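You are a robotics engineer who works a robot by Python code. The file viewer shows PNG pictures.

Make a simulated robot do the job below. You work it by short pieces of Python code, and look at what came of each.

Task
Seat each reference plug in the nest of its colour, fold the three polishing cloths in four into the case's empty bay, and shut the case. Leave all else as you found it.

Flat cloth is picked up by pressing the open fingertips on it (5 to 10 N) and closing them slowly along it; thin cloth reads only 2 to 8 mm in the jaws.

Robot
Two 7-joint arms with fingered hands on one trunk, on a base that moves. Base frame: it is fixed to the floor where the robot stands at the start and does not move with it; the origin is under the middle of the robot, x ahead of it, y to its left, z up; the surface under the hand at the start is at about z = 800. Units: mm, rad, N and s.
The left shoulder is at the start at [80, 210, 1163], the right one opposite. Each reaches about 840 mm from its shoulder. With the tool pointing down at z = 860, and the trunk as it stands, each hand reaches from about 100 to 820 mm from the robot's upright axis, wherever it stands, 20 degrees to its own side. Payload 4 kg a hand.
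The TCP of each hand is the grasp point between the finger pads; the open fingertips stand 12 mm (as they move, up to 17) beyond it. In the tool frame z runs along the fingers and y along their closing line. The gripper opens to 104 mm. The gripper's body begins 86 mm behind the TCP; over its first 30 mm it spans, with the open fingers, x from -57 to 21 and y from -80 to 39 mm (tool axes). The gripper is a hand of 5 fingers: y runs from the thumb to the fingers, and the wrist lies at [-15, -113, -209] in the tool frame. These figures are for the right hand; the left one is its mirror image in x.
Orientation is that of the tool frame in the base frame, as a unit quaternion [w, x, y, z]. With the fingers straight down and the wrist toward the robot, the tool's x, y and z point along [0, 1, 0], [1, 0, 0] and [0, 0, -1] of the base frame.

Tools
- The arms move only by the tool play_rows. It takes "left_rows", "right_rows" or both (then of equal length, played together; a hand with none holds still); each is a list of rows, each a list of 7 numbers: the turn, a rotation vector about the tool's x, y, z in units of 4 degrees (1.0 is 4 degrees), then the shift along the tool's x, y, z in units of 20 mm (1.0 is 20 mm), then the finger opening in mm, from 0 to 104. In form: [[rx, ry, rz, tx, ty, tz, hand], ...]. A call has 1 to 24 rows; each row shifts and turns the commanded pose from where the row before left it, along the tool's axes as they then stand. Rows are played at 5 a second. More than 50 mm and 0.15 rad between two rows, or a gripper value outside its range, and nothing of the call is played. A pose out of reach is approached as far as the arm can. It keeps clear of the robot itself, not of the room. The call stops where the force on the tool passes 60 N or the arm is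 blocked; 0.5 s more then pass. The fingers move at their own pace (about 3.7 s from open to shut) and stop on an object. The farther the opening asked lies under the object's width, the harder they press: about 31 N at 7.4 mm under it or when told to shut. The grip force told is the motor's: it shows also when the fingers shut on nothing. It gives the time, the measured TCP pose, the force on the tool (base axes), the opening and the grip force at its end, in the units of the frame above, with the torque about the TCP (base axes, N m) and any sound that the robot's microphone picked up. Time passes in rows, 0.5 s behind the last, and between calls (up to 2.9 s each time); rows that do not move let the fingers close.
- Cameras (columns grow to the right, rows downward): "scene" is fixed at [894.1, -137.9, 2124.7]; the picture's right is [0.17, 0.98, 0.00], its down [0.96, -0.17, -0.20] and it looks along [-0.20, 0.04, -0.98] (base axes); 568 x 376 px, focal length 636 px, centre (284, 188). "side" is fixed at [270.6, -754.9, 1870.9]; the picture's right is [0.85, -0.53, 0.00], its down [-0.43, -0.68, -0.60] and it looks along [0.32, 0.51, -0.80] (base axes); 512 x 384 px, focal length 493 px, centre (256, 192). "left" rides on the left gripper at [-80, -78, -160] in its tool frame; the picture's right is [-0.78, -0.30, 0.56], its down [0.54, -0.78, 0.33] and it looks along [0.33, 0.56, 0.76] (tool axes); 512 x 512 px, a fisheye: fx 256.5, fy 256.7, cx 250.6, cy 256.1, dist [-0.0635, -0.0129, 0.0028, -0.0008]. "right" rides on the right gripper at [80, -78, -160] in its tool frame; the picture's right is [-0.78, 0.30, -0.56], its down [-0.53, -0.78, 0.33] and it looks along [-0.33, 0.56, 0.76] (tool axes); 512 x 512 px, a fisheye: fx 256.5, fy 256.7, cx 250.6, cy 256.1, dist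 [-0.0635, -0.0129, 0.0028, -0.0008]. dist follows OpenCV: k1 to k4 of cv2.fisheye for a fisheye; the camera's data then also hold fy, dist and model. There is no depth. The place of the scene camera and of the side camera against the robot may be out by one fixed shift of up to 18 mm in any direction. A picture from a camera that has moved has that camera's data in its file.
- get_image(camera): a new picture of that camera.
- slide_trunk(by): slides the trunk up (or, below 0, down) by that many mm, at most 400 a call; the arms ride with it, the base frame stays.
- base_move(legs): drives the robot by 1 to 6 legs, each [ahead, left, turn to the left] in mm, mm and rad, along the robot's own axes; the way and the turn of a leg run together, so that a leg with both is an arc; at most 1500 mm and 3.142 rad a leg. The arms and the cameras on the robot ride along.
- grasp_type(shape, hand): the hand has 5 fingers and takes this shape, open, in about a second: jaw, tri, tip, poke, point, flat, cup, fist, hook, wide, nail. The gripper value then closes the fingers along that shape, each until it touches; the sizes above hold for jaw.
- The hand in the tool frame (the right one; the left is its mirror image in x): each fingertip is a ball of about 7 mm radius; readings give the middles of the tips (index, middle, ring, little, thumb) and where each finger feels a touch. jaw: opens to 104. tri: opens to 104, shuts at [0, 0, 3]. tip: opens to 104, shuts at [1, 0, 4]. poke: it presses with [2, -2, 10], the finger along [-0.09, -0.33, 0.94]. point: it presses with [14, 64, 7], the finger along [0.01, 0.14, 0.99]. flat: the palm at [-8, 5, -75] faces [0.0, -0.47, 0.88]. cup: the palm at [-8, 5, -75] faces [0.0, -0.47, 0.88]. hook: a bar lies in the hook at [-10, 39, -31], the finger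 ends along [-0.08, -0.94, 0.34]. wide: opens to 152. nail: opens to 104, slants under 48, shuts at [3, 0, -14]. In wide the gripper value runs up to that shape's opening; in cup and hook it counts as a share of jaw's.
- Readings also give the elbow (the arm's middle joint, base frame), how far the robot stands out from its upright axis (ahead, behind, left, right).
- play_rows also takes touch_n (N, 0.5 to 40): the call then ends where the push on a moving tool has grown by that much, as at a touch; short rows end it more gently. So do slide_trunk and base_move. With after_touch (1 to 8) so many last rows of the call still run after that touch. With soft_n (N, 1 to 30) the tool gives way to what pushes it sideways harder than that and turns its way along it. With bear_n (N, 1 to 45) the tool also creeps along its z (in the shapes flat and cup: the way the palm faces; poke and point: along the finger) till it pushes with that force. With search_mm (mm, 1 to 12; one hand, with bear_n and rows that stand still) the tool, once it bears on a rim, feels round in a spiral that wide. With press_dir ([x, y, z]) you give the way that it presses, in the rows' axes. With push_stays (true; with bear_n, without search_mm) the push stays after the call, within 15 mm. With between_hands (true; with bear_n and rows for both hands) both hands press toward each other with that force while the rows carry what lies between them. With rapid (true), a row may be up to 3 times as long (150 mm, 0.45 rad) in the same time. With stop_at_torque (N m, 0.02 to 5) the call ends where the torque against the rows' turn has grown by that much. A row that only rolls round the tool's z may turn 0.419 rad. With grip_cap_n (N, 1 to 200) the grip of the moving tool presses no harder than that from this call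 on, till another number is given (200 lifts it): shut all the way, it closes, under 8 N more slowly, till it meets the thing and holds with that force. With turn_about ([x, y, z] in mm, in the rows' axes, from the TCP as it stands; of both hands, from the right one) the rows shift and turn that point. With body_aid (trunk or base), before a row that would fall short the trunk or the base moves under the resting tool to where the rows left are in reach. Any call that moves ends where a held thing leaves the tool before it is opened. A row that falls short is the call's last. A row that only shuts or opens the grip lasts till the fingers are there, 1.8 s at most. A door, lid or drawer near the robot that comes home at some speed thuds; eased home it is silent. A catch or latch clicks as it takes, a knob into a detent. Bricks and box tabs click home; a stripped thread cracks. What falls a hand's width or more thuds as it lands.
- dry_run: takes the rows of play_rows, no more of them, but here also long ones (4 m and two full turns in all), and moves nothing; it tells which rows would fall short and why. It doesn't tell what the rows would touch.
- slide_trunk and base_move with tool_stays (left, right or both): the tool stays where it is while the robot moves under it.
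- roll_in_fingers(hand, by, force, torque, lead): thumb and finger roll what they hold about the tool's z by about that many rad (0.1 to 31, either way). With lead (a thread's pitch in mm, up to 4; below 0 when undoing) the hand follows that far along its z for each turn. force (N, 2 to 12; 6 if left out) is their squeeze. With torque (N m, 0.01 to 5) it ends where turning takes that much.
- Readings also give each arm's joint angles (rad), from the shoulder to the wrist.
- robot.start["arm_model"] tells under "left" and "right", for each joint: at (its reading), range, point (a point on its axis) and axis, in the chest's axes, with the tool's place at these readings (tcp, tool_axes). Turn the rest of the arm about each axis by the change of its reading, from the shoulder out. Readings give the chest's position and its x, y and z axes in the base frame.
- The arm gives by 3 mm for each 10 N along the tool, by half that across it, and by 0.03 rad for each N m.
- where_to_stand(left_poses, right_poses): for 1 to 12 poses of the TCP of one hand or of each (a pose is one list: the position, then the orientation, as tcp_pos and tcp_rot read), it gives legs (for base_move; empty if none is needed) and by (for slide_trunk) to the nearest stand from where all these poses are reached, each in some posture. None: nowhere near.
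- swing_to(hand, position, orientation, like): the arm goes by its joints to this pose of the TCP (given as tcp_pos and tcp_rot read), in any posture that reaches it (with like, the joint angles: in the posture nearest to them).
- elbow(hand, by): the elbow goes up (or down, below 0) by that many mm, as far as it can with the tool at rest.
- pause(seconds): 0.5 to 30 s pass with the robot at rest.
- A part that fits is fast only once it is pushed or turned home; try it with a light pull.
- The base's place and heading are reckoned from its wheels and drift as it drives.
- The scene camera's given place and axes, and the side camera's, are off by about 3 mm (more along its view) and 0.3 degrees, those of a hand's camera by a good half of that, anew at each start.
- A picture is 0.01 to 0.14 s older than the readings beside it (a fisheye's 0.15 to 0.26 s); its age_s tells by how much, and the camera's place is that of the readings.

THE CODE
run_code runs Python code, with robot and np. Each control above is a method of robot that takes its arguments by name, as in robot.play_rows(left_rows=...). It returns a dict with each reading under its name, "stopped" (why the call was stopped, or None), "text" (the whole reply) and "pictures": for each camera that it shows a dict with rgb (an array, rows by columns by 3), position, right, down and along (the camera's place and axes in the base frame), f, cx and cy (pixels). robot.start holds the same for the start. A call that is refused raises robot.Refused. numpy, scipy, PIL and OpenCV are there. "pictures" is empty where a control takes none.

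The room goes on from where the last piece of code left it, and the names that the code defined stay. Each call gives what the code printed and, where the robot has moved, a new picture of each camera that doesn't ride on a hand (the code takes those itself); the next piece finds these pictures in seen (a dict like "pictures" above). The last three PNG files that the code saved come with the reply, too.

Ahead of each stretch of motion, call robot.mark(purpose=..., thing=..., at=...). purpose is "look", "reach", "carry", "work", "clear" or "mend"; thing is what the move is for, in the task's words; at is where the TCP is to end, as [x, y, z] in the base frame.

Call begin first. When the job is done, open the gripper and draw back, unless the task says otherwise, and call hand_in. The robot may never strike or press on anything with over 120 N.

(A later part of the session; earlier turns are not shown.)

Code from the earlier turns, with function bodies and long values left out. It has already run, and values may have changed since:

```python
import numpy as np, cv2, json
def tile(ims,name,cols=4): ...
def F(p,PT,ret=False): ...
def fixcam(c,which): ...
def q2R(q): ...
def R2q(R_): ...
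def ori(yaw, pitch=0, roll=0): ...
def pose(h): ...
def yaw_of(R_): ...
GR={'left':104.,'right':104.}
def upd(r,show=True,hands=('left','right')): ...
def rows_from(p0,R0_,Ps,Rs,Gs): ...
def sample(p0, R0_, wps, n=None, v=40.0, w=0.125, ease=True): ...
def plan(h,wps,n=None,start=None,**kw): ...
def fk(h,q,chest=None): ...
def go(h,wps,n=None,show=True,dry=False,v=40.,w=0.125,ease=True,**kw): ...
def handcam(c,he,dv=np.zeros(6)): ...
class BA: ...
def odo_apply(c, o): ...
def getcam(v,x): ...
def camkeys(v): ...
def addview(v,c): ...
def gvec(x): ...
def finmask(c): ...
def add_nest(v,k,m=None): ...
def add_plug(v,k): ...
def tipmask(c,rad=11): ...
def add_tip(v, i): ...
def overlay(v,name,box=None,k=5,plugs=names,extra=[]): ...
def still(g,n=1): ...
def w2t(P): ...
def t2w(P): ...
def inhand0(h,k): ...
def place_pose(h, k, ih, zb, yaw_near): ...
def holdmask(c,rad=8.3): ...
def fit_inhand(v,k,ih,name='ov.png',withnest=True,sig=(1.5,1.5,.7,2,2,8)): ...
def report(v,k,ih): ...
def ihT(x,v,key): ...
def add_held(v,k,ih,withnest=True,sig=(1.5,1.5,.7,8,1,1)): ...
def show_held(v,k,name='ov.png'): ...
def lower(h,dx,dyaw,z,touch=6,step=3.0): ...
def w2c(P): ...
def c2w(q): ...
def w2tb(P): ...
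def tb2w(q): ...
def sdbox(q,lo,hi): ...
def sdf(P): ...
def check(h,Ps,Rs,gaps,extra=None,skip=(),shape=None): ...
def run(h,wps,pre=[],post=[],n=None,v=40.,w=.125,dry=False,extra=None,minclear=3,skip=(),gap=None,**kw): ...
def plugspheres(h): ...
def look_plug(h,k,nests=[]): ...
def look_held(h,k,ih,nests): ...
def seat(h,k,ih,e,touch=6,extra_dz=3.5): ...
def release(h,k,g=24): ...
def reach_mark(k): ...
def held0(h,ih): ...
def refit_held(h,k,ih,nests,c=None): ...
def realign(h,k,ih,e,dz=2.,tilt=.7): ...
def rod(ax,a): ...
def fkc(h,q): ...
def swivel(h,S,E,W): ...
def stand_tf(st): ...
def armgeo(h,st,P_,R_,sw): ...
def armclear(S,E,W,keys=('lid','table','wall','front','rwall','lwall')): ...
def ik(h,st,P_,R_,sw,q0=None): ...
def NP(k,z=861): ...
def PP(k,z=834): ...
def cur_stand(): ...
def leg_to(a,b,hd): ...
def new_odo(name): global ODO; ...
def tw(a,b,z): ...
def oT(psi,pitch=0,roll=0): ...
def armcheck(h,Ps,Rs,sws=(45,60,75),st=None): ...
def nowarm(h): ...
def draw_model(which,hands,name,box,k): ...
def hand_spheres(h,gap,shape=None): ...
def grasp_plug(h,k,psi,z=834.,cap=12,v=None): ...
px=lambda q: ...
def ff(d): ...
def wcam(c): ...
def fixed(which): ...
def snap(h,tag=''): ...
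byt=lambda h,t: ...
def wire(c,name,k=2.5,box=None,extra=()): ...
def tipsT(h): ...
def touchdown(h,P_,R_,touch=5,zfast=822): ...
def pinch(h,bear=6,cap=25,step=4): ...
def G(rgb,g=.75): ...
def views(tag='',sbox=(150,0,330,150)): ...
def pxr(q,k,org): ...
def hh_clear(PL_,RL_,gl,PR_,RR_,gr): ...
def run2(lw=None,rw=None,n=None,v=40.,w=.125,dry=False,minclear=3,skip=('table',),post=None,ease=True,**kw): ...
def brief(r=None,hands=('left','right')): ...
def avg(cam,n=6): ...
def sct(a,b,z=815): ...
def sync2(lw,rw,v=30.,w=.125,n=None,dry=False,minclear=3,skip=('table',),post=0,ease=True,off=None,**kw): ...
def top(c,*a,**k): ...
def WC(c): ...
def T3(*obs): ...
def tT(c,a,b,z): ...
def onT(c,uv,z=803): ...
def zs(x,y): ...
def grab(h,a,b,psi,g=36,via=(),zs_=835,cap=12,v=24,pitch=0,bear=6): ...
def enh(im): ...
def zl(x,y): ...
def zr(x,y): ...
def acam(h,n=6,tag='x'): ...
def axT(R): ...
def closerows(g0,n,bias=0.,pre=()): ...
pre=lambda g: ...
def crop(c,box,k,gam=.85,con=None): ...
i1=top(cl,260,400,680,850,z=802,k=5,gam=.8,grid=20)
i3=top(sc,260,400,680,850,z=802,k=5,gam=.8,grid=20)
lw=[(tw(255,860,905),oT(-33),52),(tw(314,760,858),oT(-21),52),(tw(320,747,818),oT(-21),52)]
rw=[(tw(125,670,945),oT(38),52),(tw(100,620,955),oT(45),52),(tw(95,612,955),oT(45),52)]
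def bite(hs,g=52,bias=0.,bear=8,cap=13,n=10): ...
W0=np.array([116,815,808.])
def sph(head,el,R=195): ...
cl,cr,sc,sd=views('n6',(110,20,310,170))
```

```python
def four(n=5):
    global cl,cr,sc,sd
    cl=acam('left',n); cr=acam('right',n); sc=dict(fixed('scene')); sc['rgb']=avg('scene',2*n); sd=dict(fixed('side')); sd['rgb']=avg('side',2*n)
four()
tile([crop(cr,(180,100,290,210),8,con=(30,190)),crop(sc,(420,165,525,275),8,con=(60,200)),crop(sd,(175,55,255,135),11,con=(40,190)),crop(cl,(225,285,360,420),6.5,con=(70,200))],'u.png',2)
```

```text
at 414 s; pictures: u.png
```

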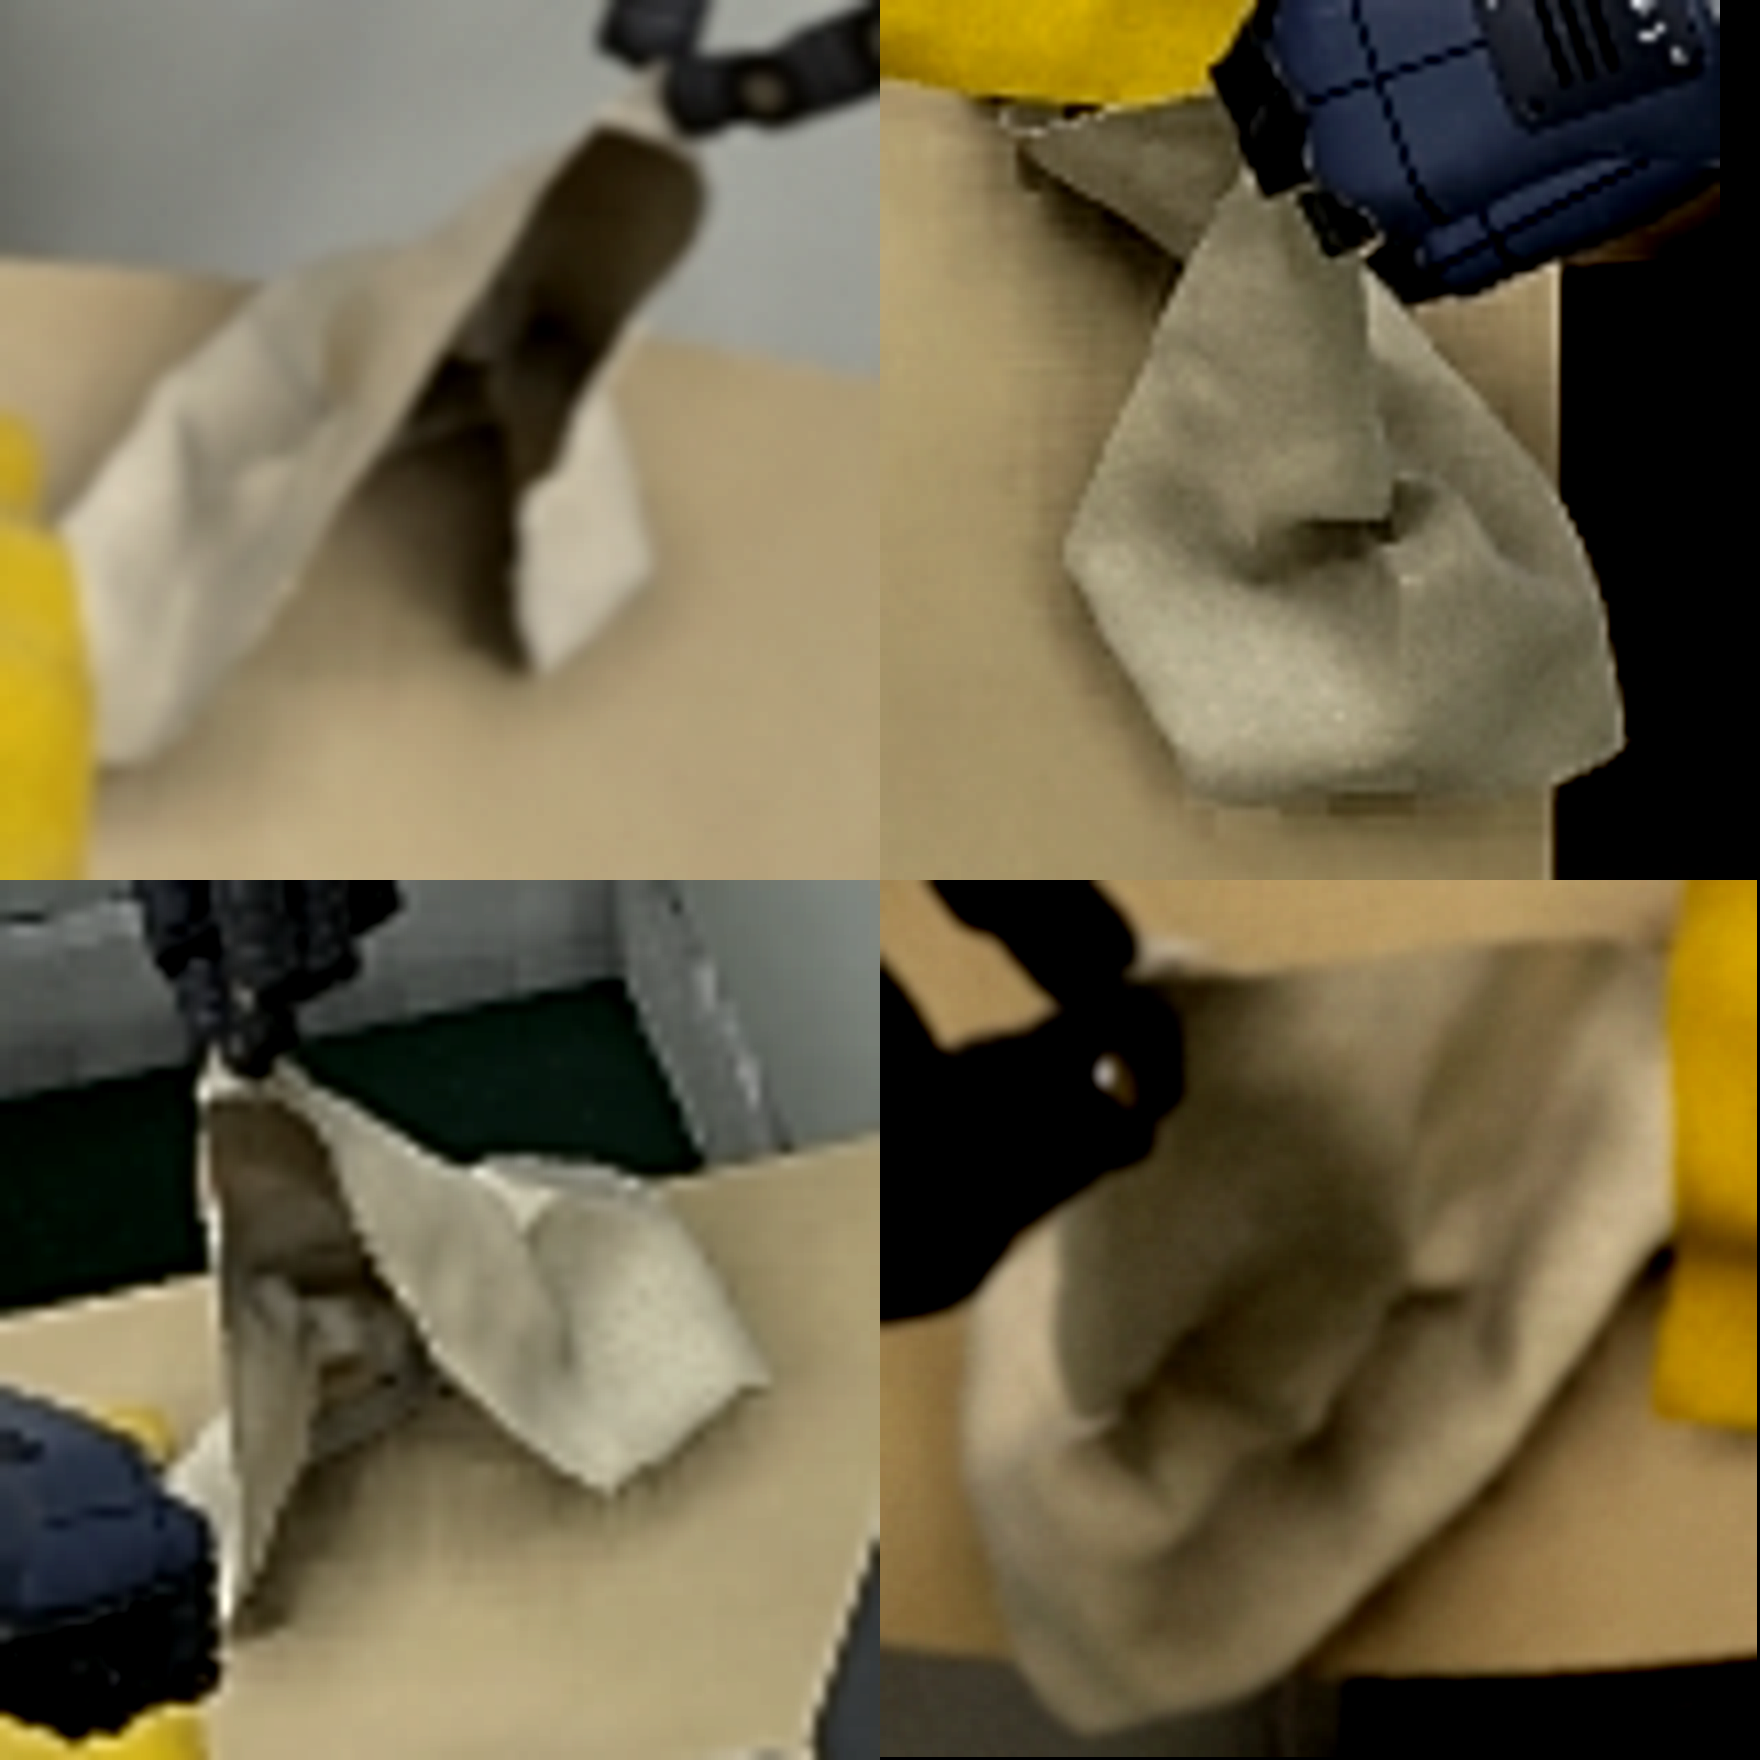

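```python
def px(box0,k,uv,o=(0,0)): return (box0[0]+(uv[0]-o[0])/k-.5,box0[1]+(uv[1]-o[1])/k-.5)
R_=lambda u,v:px((180,100),8,(u,v)); S_=lambda u,v:px((420,165),8,(u,v),(880,0)); D_=lambda u,v:px((175,55),11,(u,v),(0,880))
tip=T3((cr,R_(545,672)),(sc,S_(1065,558)),(sd,D_(612,1497))); v2=T3((cr,R_(655,560)),(sc,S_(1185,780)),(sd,D_(770,1383)))
h1=T3((cr,R_(705,190)),(sd,D_(320,1125))); h0=T3((cr,R_(600,125)),(sd,D_(205,1095))); 
print(tip,v2,h1,h0)
# hem points: epipolar match along the hem
for uv in [(620,330),(560,460),(520,520),(520,600)]:
    best=min((np.sum(T3((cr,R_(*uv)),(sd,D_(*q)))[1]),tuple(q)) for t in np.linspace(0,1,40) for q in [np.array([np.interp(t,[0,.3,.55,.8,1],[320,365,430,520,612]),np.interp(t,[0,.3,.55,.8,1],[1125,1240,1345,1440,1497])])])
    print(uv,T3((cr,R_(*uv)),(sd,D_(*best[1]))))
print(np.round(tipsT('left')[[0,4]]))
```

```text
(array([289.7, 808.6, 809.9]), array([ 0.1,  0.8,  0.4,  0.1, -0.5, -0.5])) (array([344. , 842.8, 807.2]), array([ 0.6,  1.8,  1.2,  0.1, -1. , -0.6])) (array([221.2, 814.9, 956.8]), array([-0.2,  0.9, -0.4, -1.6])) (array([194.3, 818.3, 964.5]), array([ 0. , -0.1,  0. ,  0.1]))
(620, 330) (array([303.8, 860.7, 840. ]), array([ -3.9,  12.6,  -1.1, -20.1]))
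(560, 460) (array([304.8, 853.5, 812.8]), array([ -2.7,   7.4,   0.2, -12. ]))
(520, 520) (array([304.4, 852.2, 797.3]), array([-1.9,  4.9,  0.4, -7.9]))
(520, 600) (array([299. , 833.9, 797.6]), array([-0.9,  2.2,  0.3, -3.7]))
[[206. 817. 975.]
 [200. 830. 977.]]
at 414 s; pictures: none, as the robot has not moved
```

```python
robot.mark(purpose='work',thing='white polishing cloth (lift to open it out)',at=[float(x) for x in tw(186,836,1008)])
r=run2(lw=[(tw(186,836,1008),oT(-76),0)],v=12,post={'left':still(0,3)})
four()
tile([crop(cr,(180,90,290,200),8,con=(30,190)),crop(sc,(420,165,525,275),8,con=(60,200)),crop(sd,(175,55,255,135),11,con=(40,190)),crop(cl,(225,285,360,420),6.5,con=(70,200))],'u.png',2)
```

```text
left clear {} arm {75: (318.0, 'lid', 0), 90: (318.0, 'lid', 0)} Dmax 363
6 rows; hands apart (157, 0, (-3, 24, -28), (3, 48, -28)) ['every row is in reach']
t 415.4 stopped None []
   left T [ 186.   836.1 1008.3] psi -75.7 F [0.6, 1.1, -0.4] gap 7.9 grip 12.9 sw 88 tips [[-0.9, 7.1, 3.2], [-1.9, -7.0, 0.9]]
at 415 s; pictures: scene, side, u.png
```

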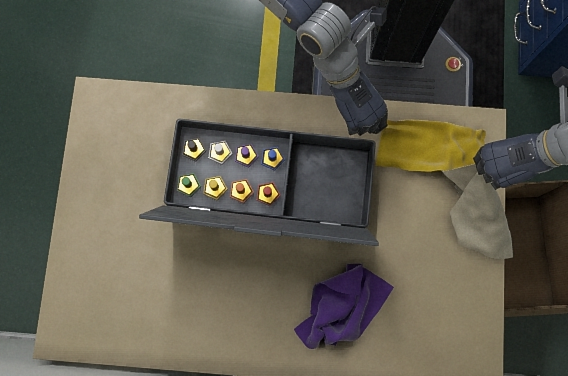

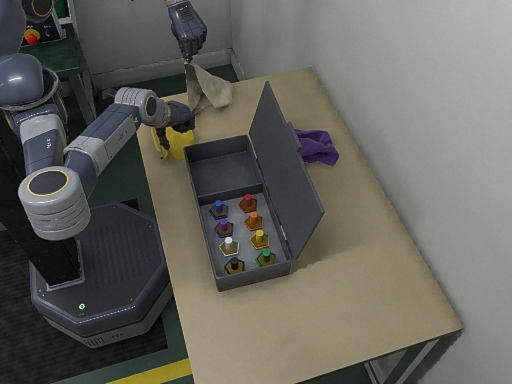

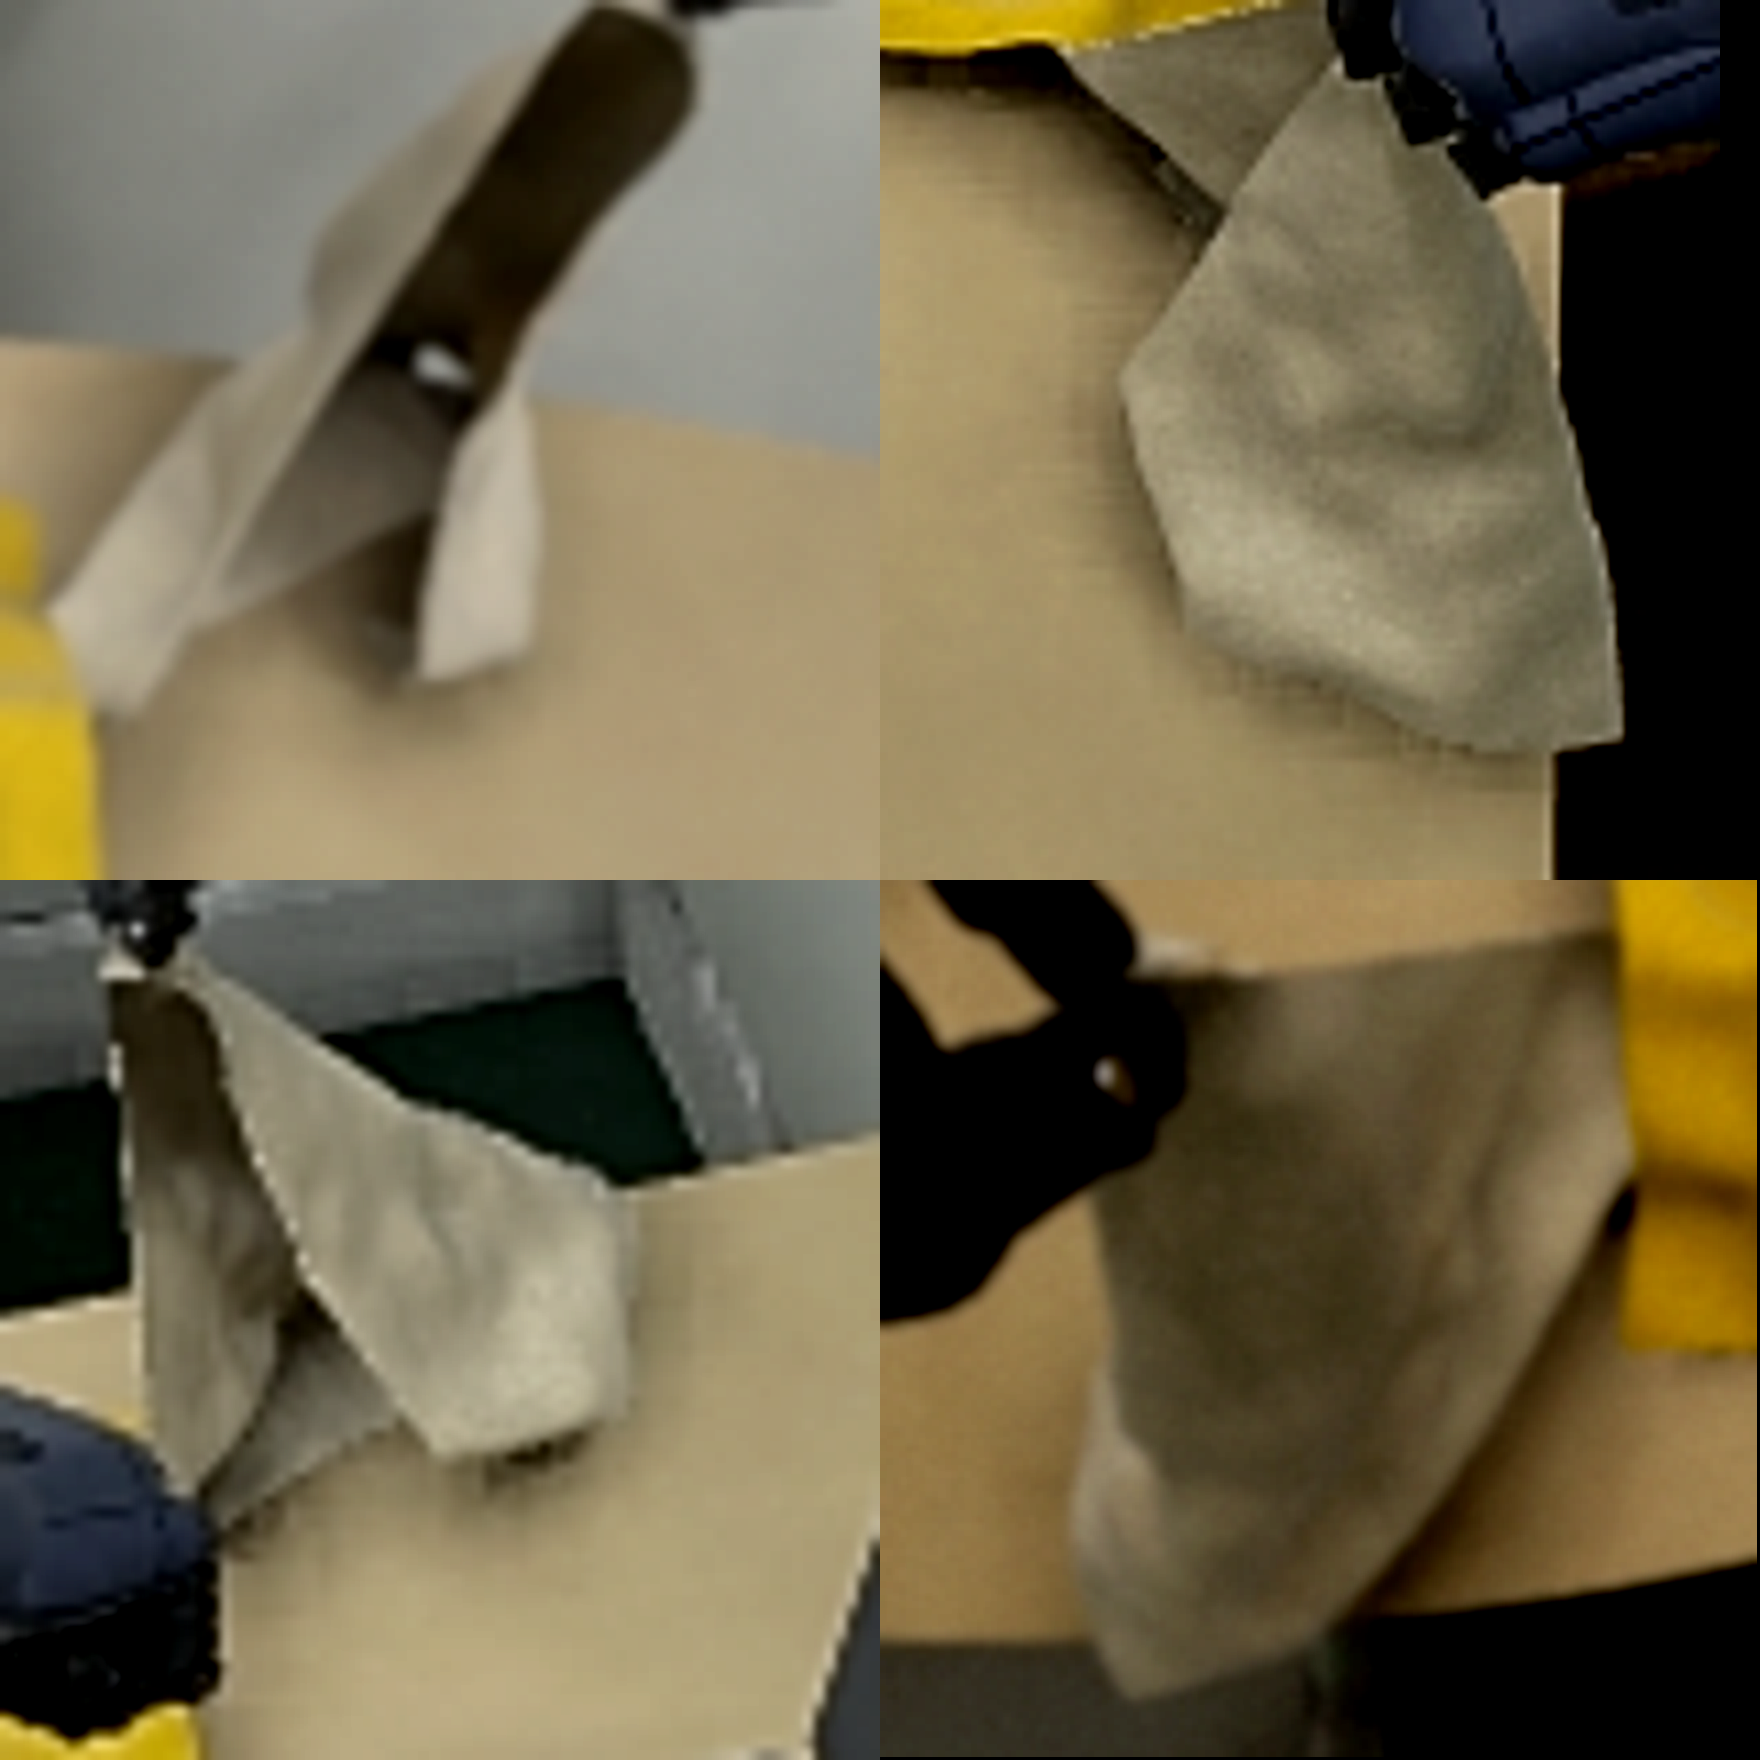

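```python
R_=lambda u,v:px((180,90),8,(u,v)); L_=lambda u,v:px((225,285),6.5,(u,v),(880,880))
print('tip',T3((cr,R_(420,680)),(sc,S_(1122,378)),(sd,D_(440,1460))))
print('v2',T3((cr,R_(530,650)),(sc,S_(1190,630)),(sd,D_(615,1415))))
print('farleft',T3((cl,L_(1130,1700)),(sc,S_(1622,738))))
print('roll at yellow',T3((cl,L_(1633,1165)),(cr,R_(50,610))))
print('hem at yellow',T3((cl,L_(1615,930)),(cr,R_(135,712)),(sc,S_(1060,50))))
cr['rgb']=avg('right',16); sd['rgb']=avg('side',24)
tile([crop(cr,(190,120,260,190),13,gam=.5,con=(70,220)),crop(sd,(185,75,245,125),15,gam=.6,con=(70,220))],'u.png',2)
```

```text
tip (array([245. , 816.6, 828.5]), array([-0.1,  0.1, -0. ,  0.1, -0.2, -0.3]))
v2 (array([303.8, 842.9, 804.2]), array([ 0.1,  0.5,  0.6, -0.5,  0.7, -0.1]))
farleft (array([323.7, 956. , 796.9]), array([ 0. , -0.2,  0.2,  0. ]))
roll at yellow (array([171.3, 843.9, 815.4]), array([0.3, 0.1, 0.4, 0.1]))
hem at yellow (array([161.9, 797.9, 843.4]), array([-1.9, -0.4, -1.5,  0.6,  1.3, -0.6]))
at 415 s; pictures: u.png
```

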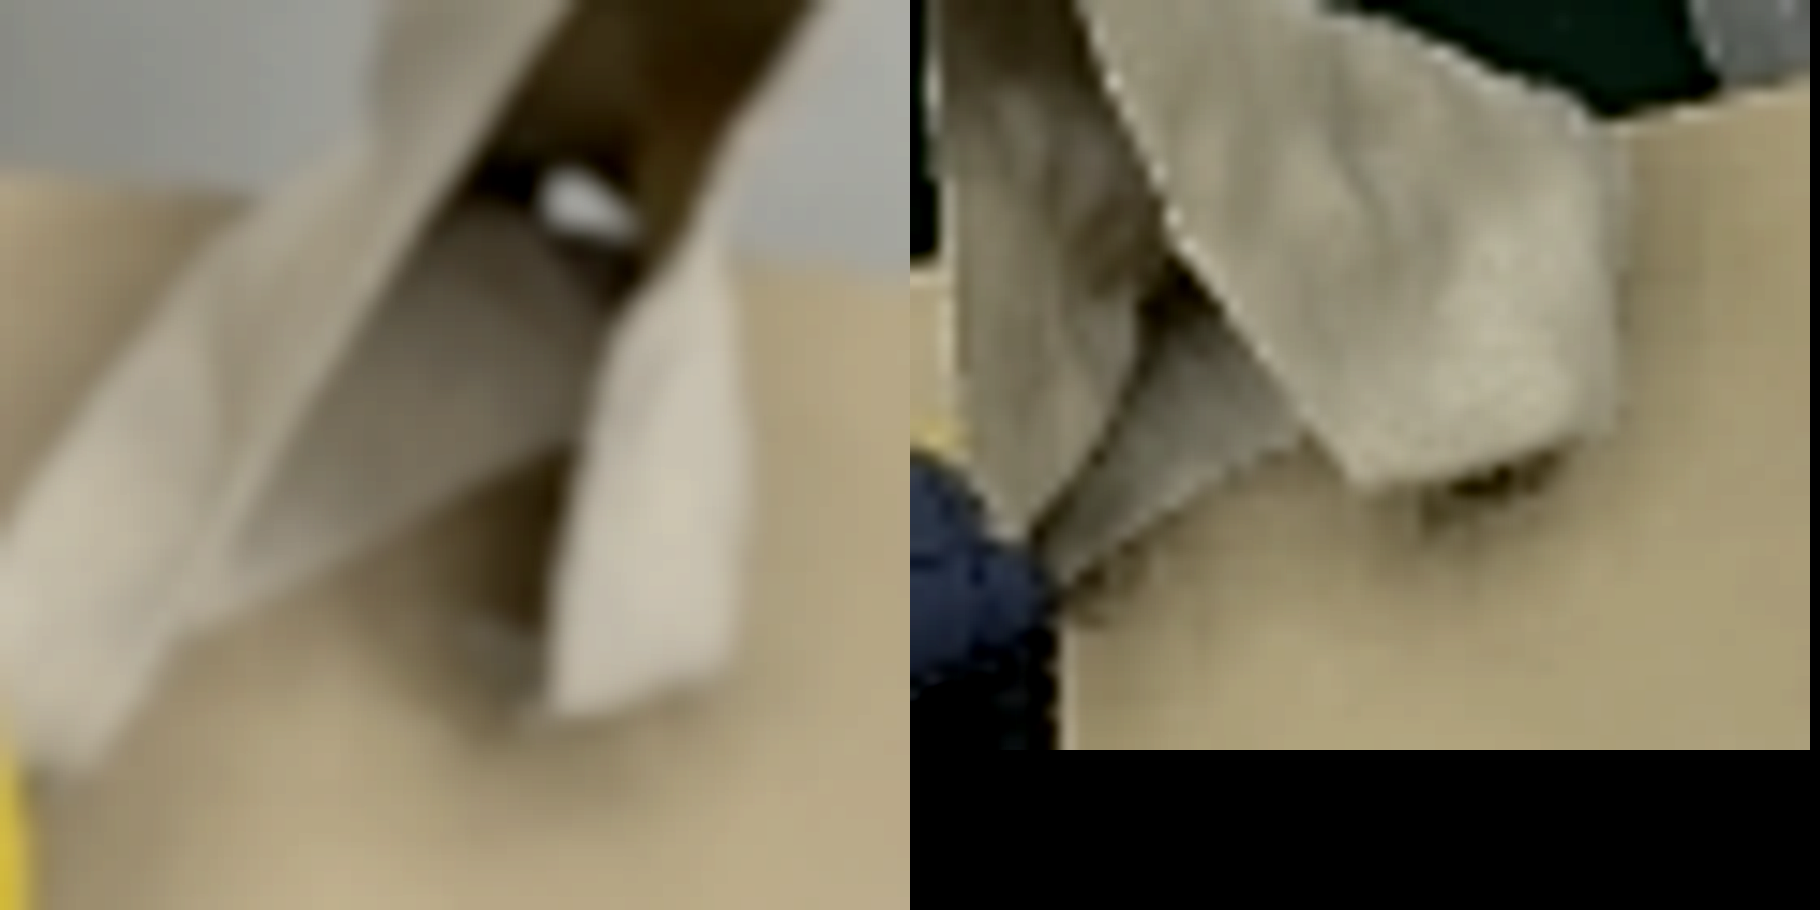

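```python
print(onT(cr,(190+430/13,120+615/13),802), onT(cr,(190+525/13,120+715/13),802))
tile([crop(cr,(90,80,290,300),4.4),crop(cl,(230,180,460,420),4)],'u.png',2)
top(sc,0,400,640,980,z=805,k=2.4,name='t.png');
```

```text
[255.  851.9 802. ] [264.9 834.3 802. ]
at 415 s; pictures: u.png, t.png
```

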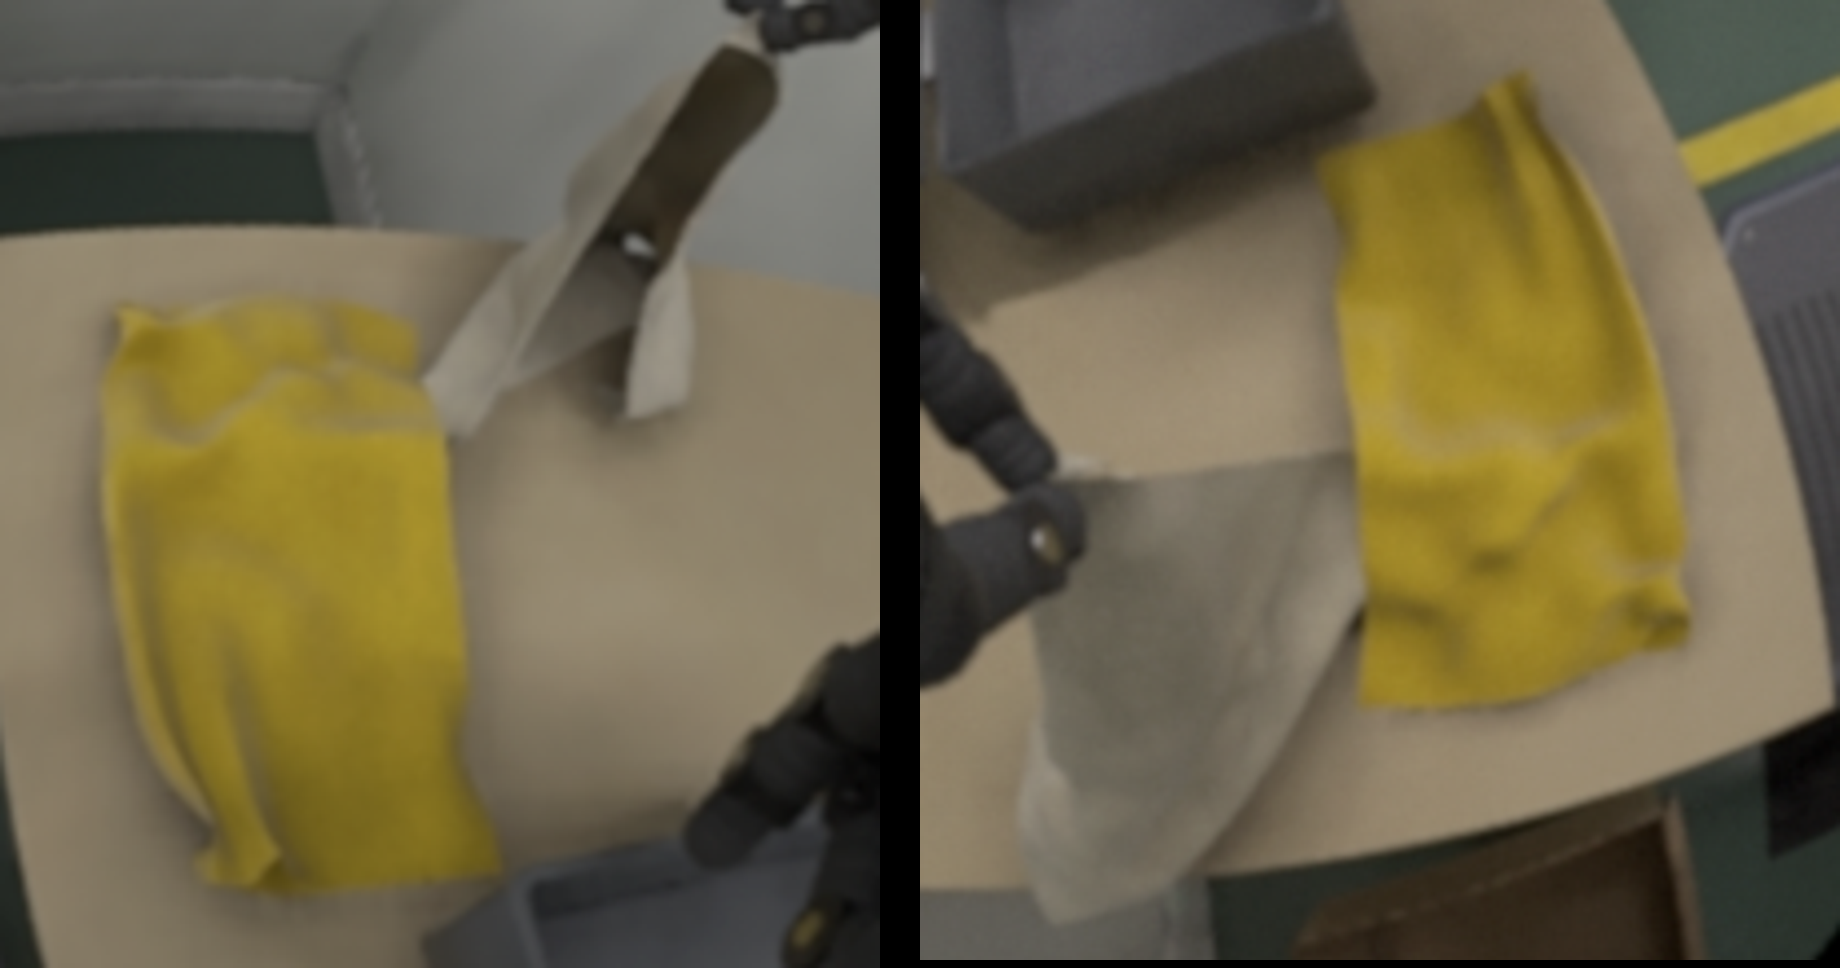

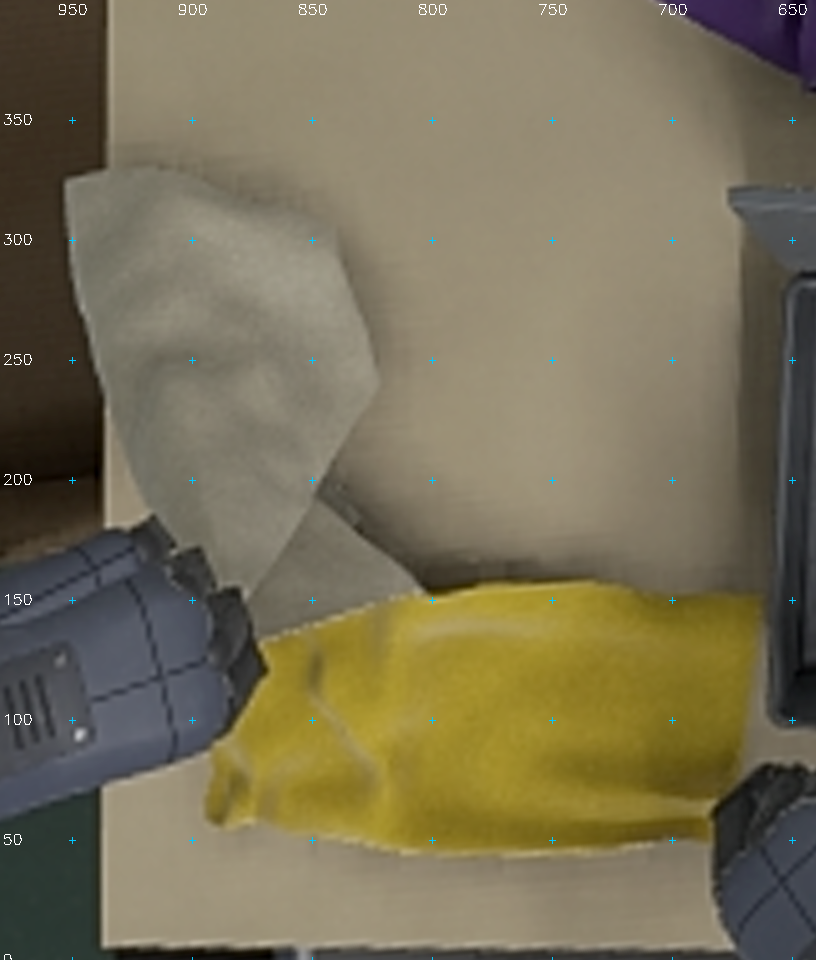

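```python
robot.mark(purpose='work',thing='white polishing cloth (lift to open it out)',at=[float(x) for x in tw(176,830,1036)])
r=run2(lw=[(tw(176,830,1036),oT(-76),0)],v=14,post={'left':still(0,3)})
four()
tile([crop(cr,(170,90,280,200),8,gam=.6,con=(50,210)),crop(sc,(420,155,525,265),8,con=(60,200)),crop(sd,(170,50,250,130),11,con=(40,190)),crop(cl,(225,260,385,420),5.5,con=(70,200))],'u.png',2)
```

```text
left clear {} arm {73: (334.0, 'table', 0), 88: (344.0, 'lid', 0)} Dmax 355
5 rows; hands apart (164, 2, (-3, 24, -28), (3, 39, -52)) ['every row is in reach']
t 417.1 stopped None []
   left T [ 176.   829.8 1036. ] psi -76.2 F [-0.7, 1.9, -2.7] gap 7.9 grip 12.8 sw 89 tips [[-0.9, 7.1, 3.2], [-1.9, -7.0, 0.9]]
at 417 s; pictures: scene, side, u.png
```

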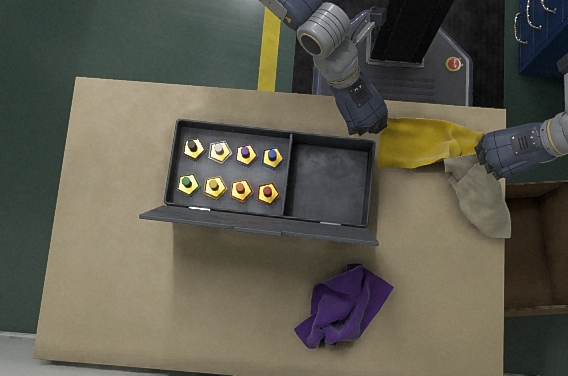

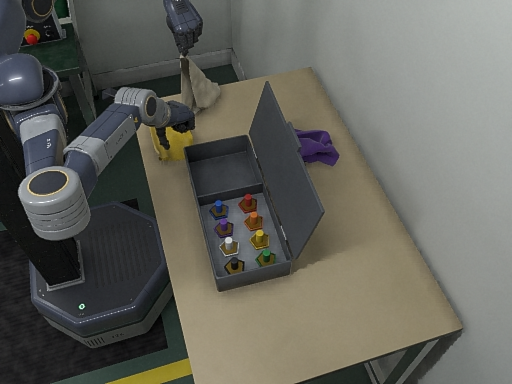

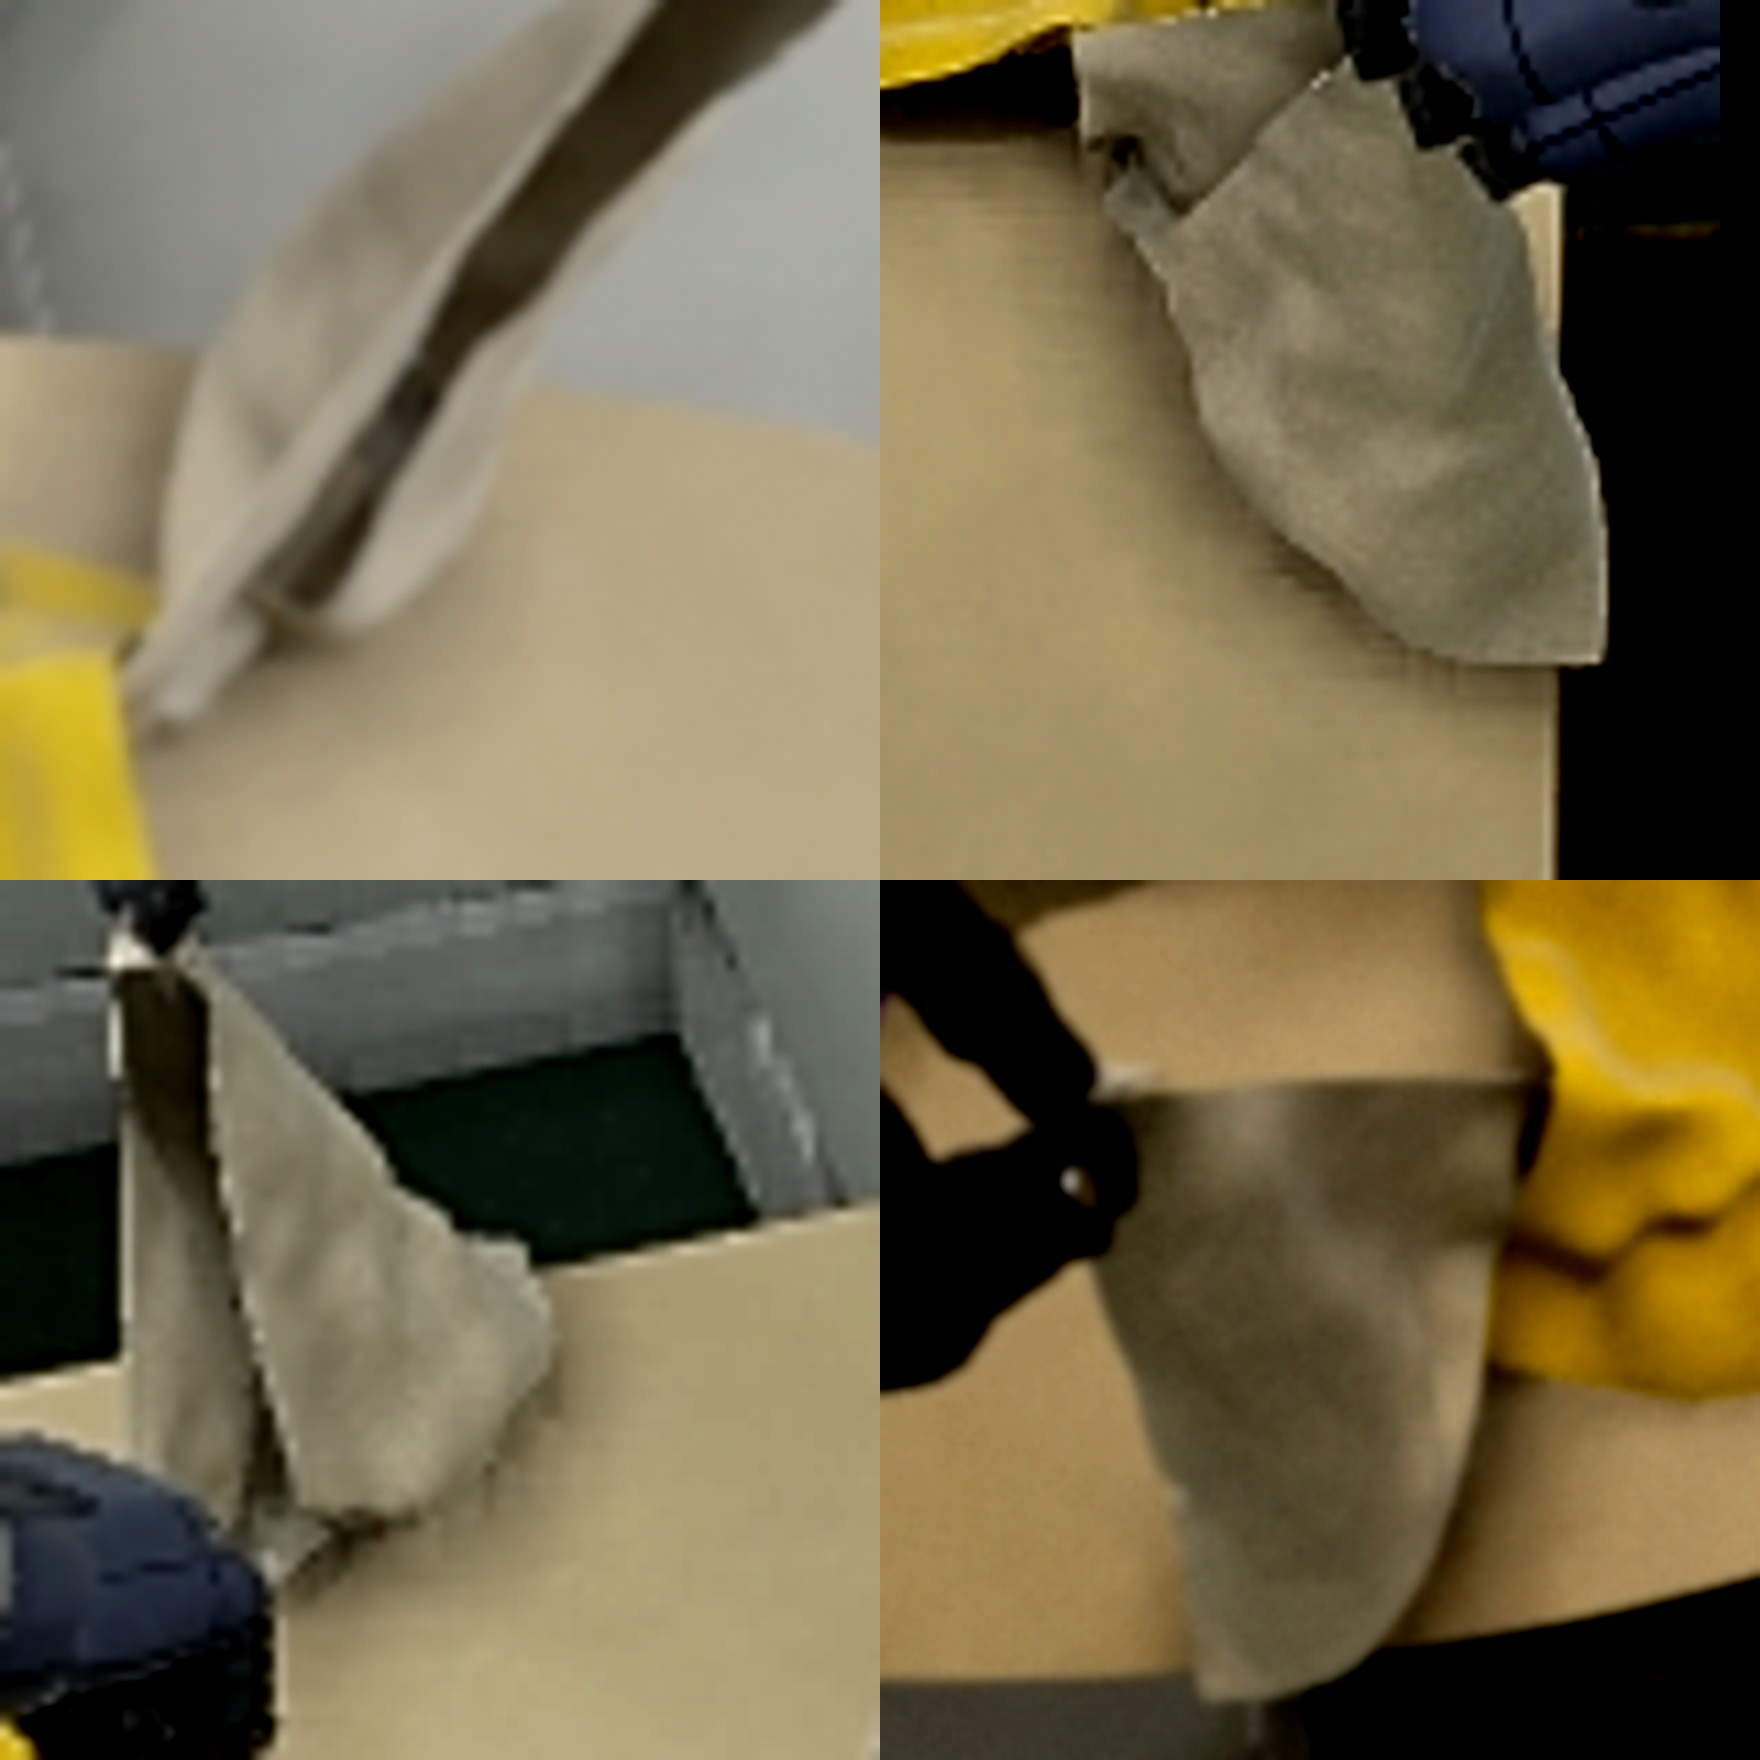

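```python
cr['rgb']=avg('right',16); sd['rgb']=avg('side',24); sc['rgb']=avg('scene',24)
tile([crop(cr,(180,140,240,190),15,gam=.6,con=(70,220)),crop(sd,(180,85,230,125),18,gam=.6,con=(70,220)),crop(sc,(435,150,485,200),17,gam=.7,con=(70,220)),crop(cr,(90,80,290,280),4.4)],'u.png',2)
```

```text
at 417 s; pictures: u.png
```

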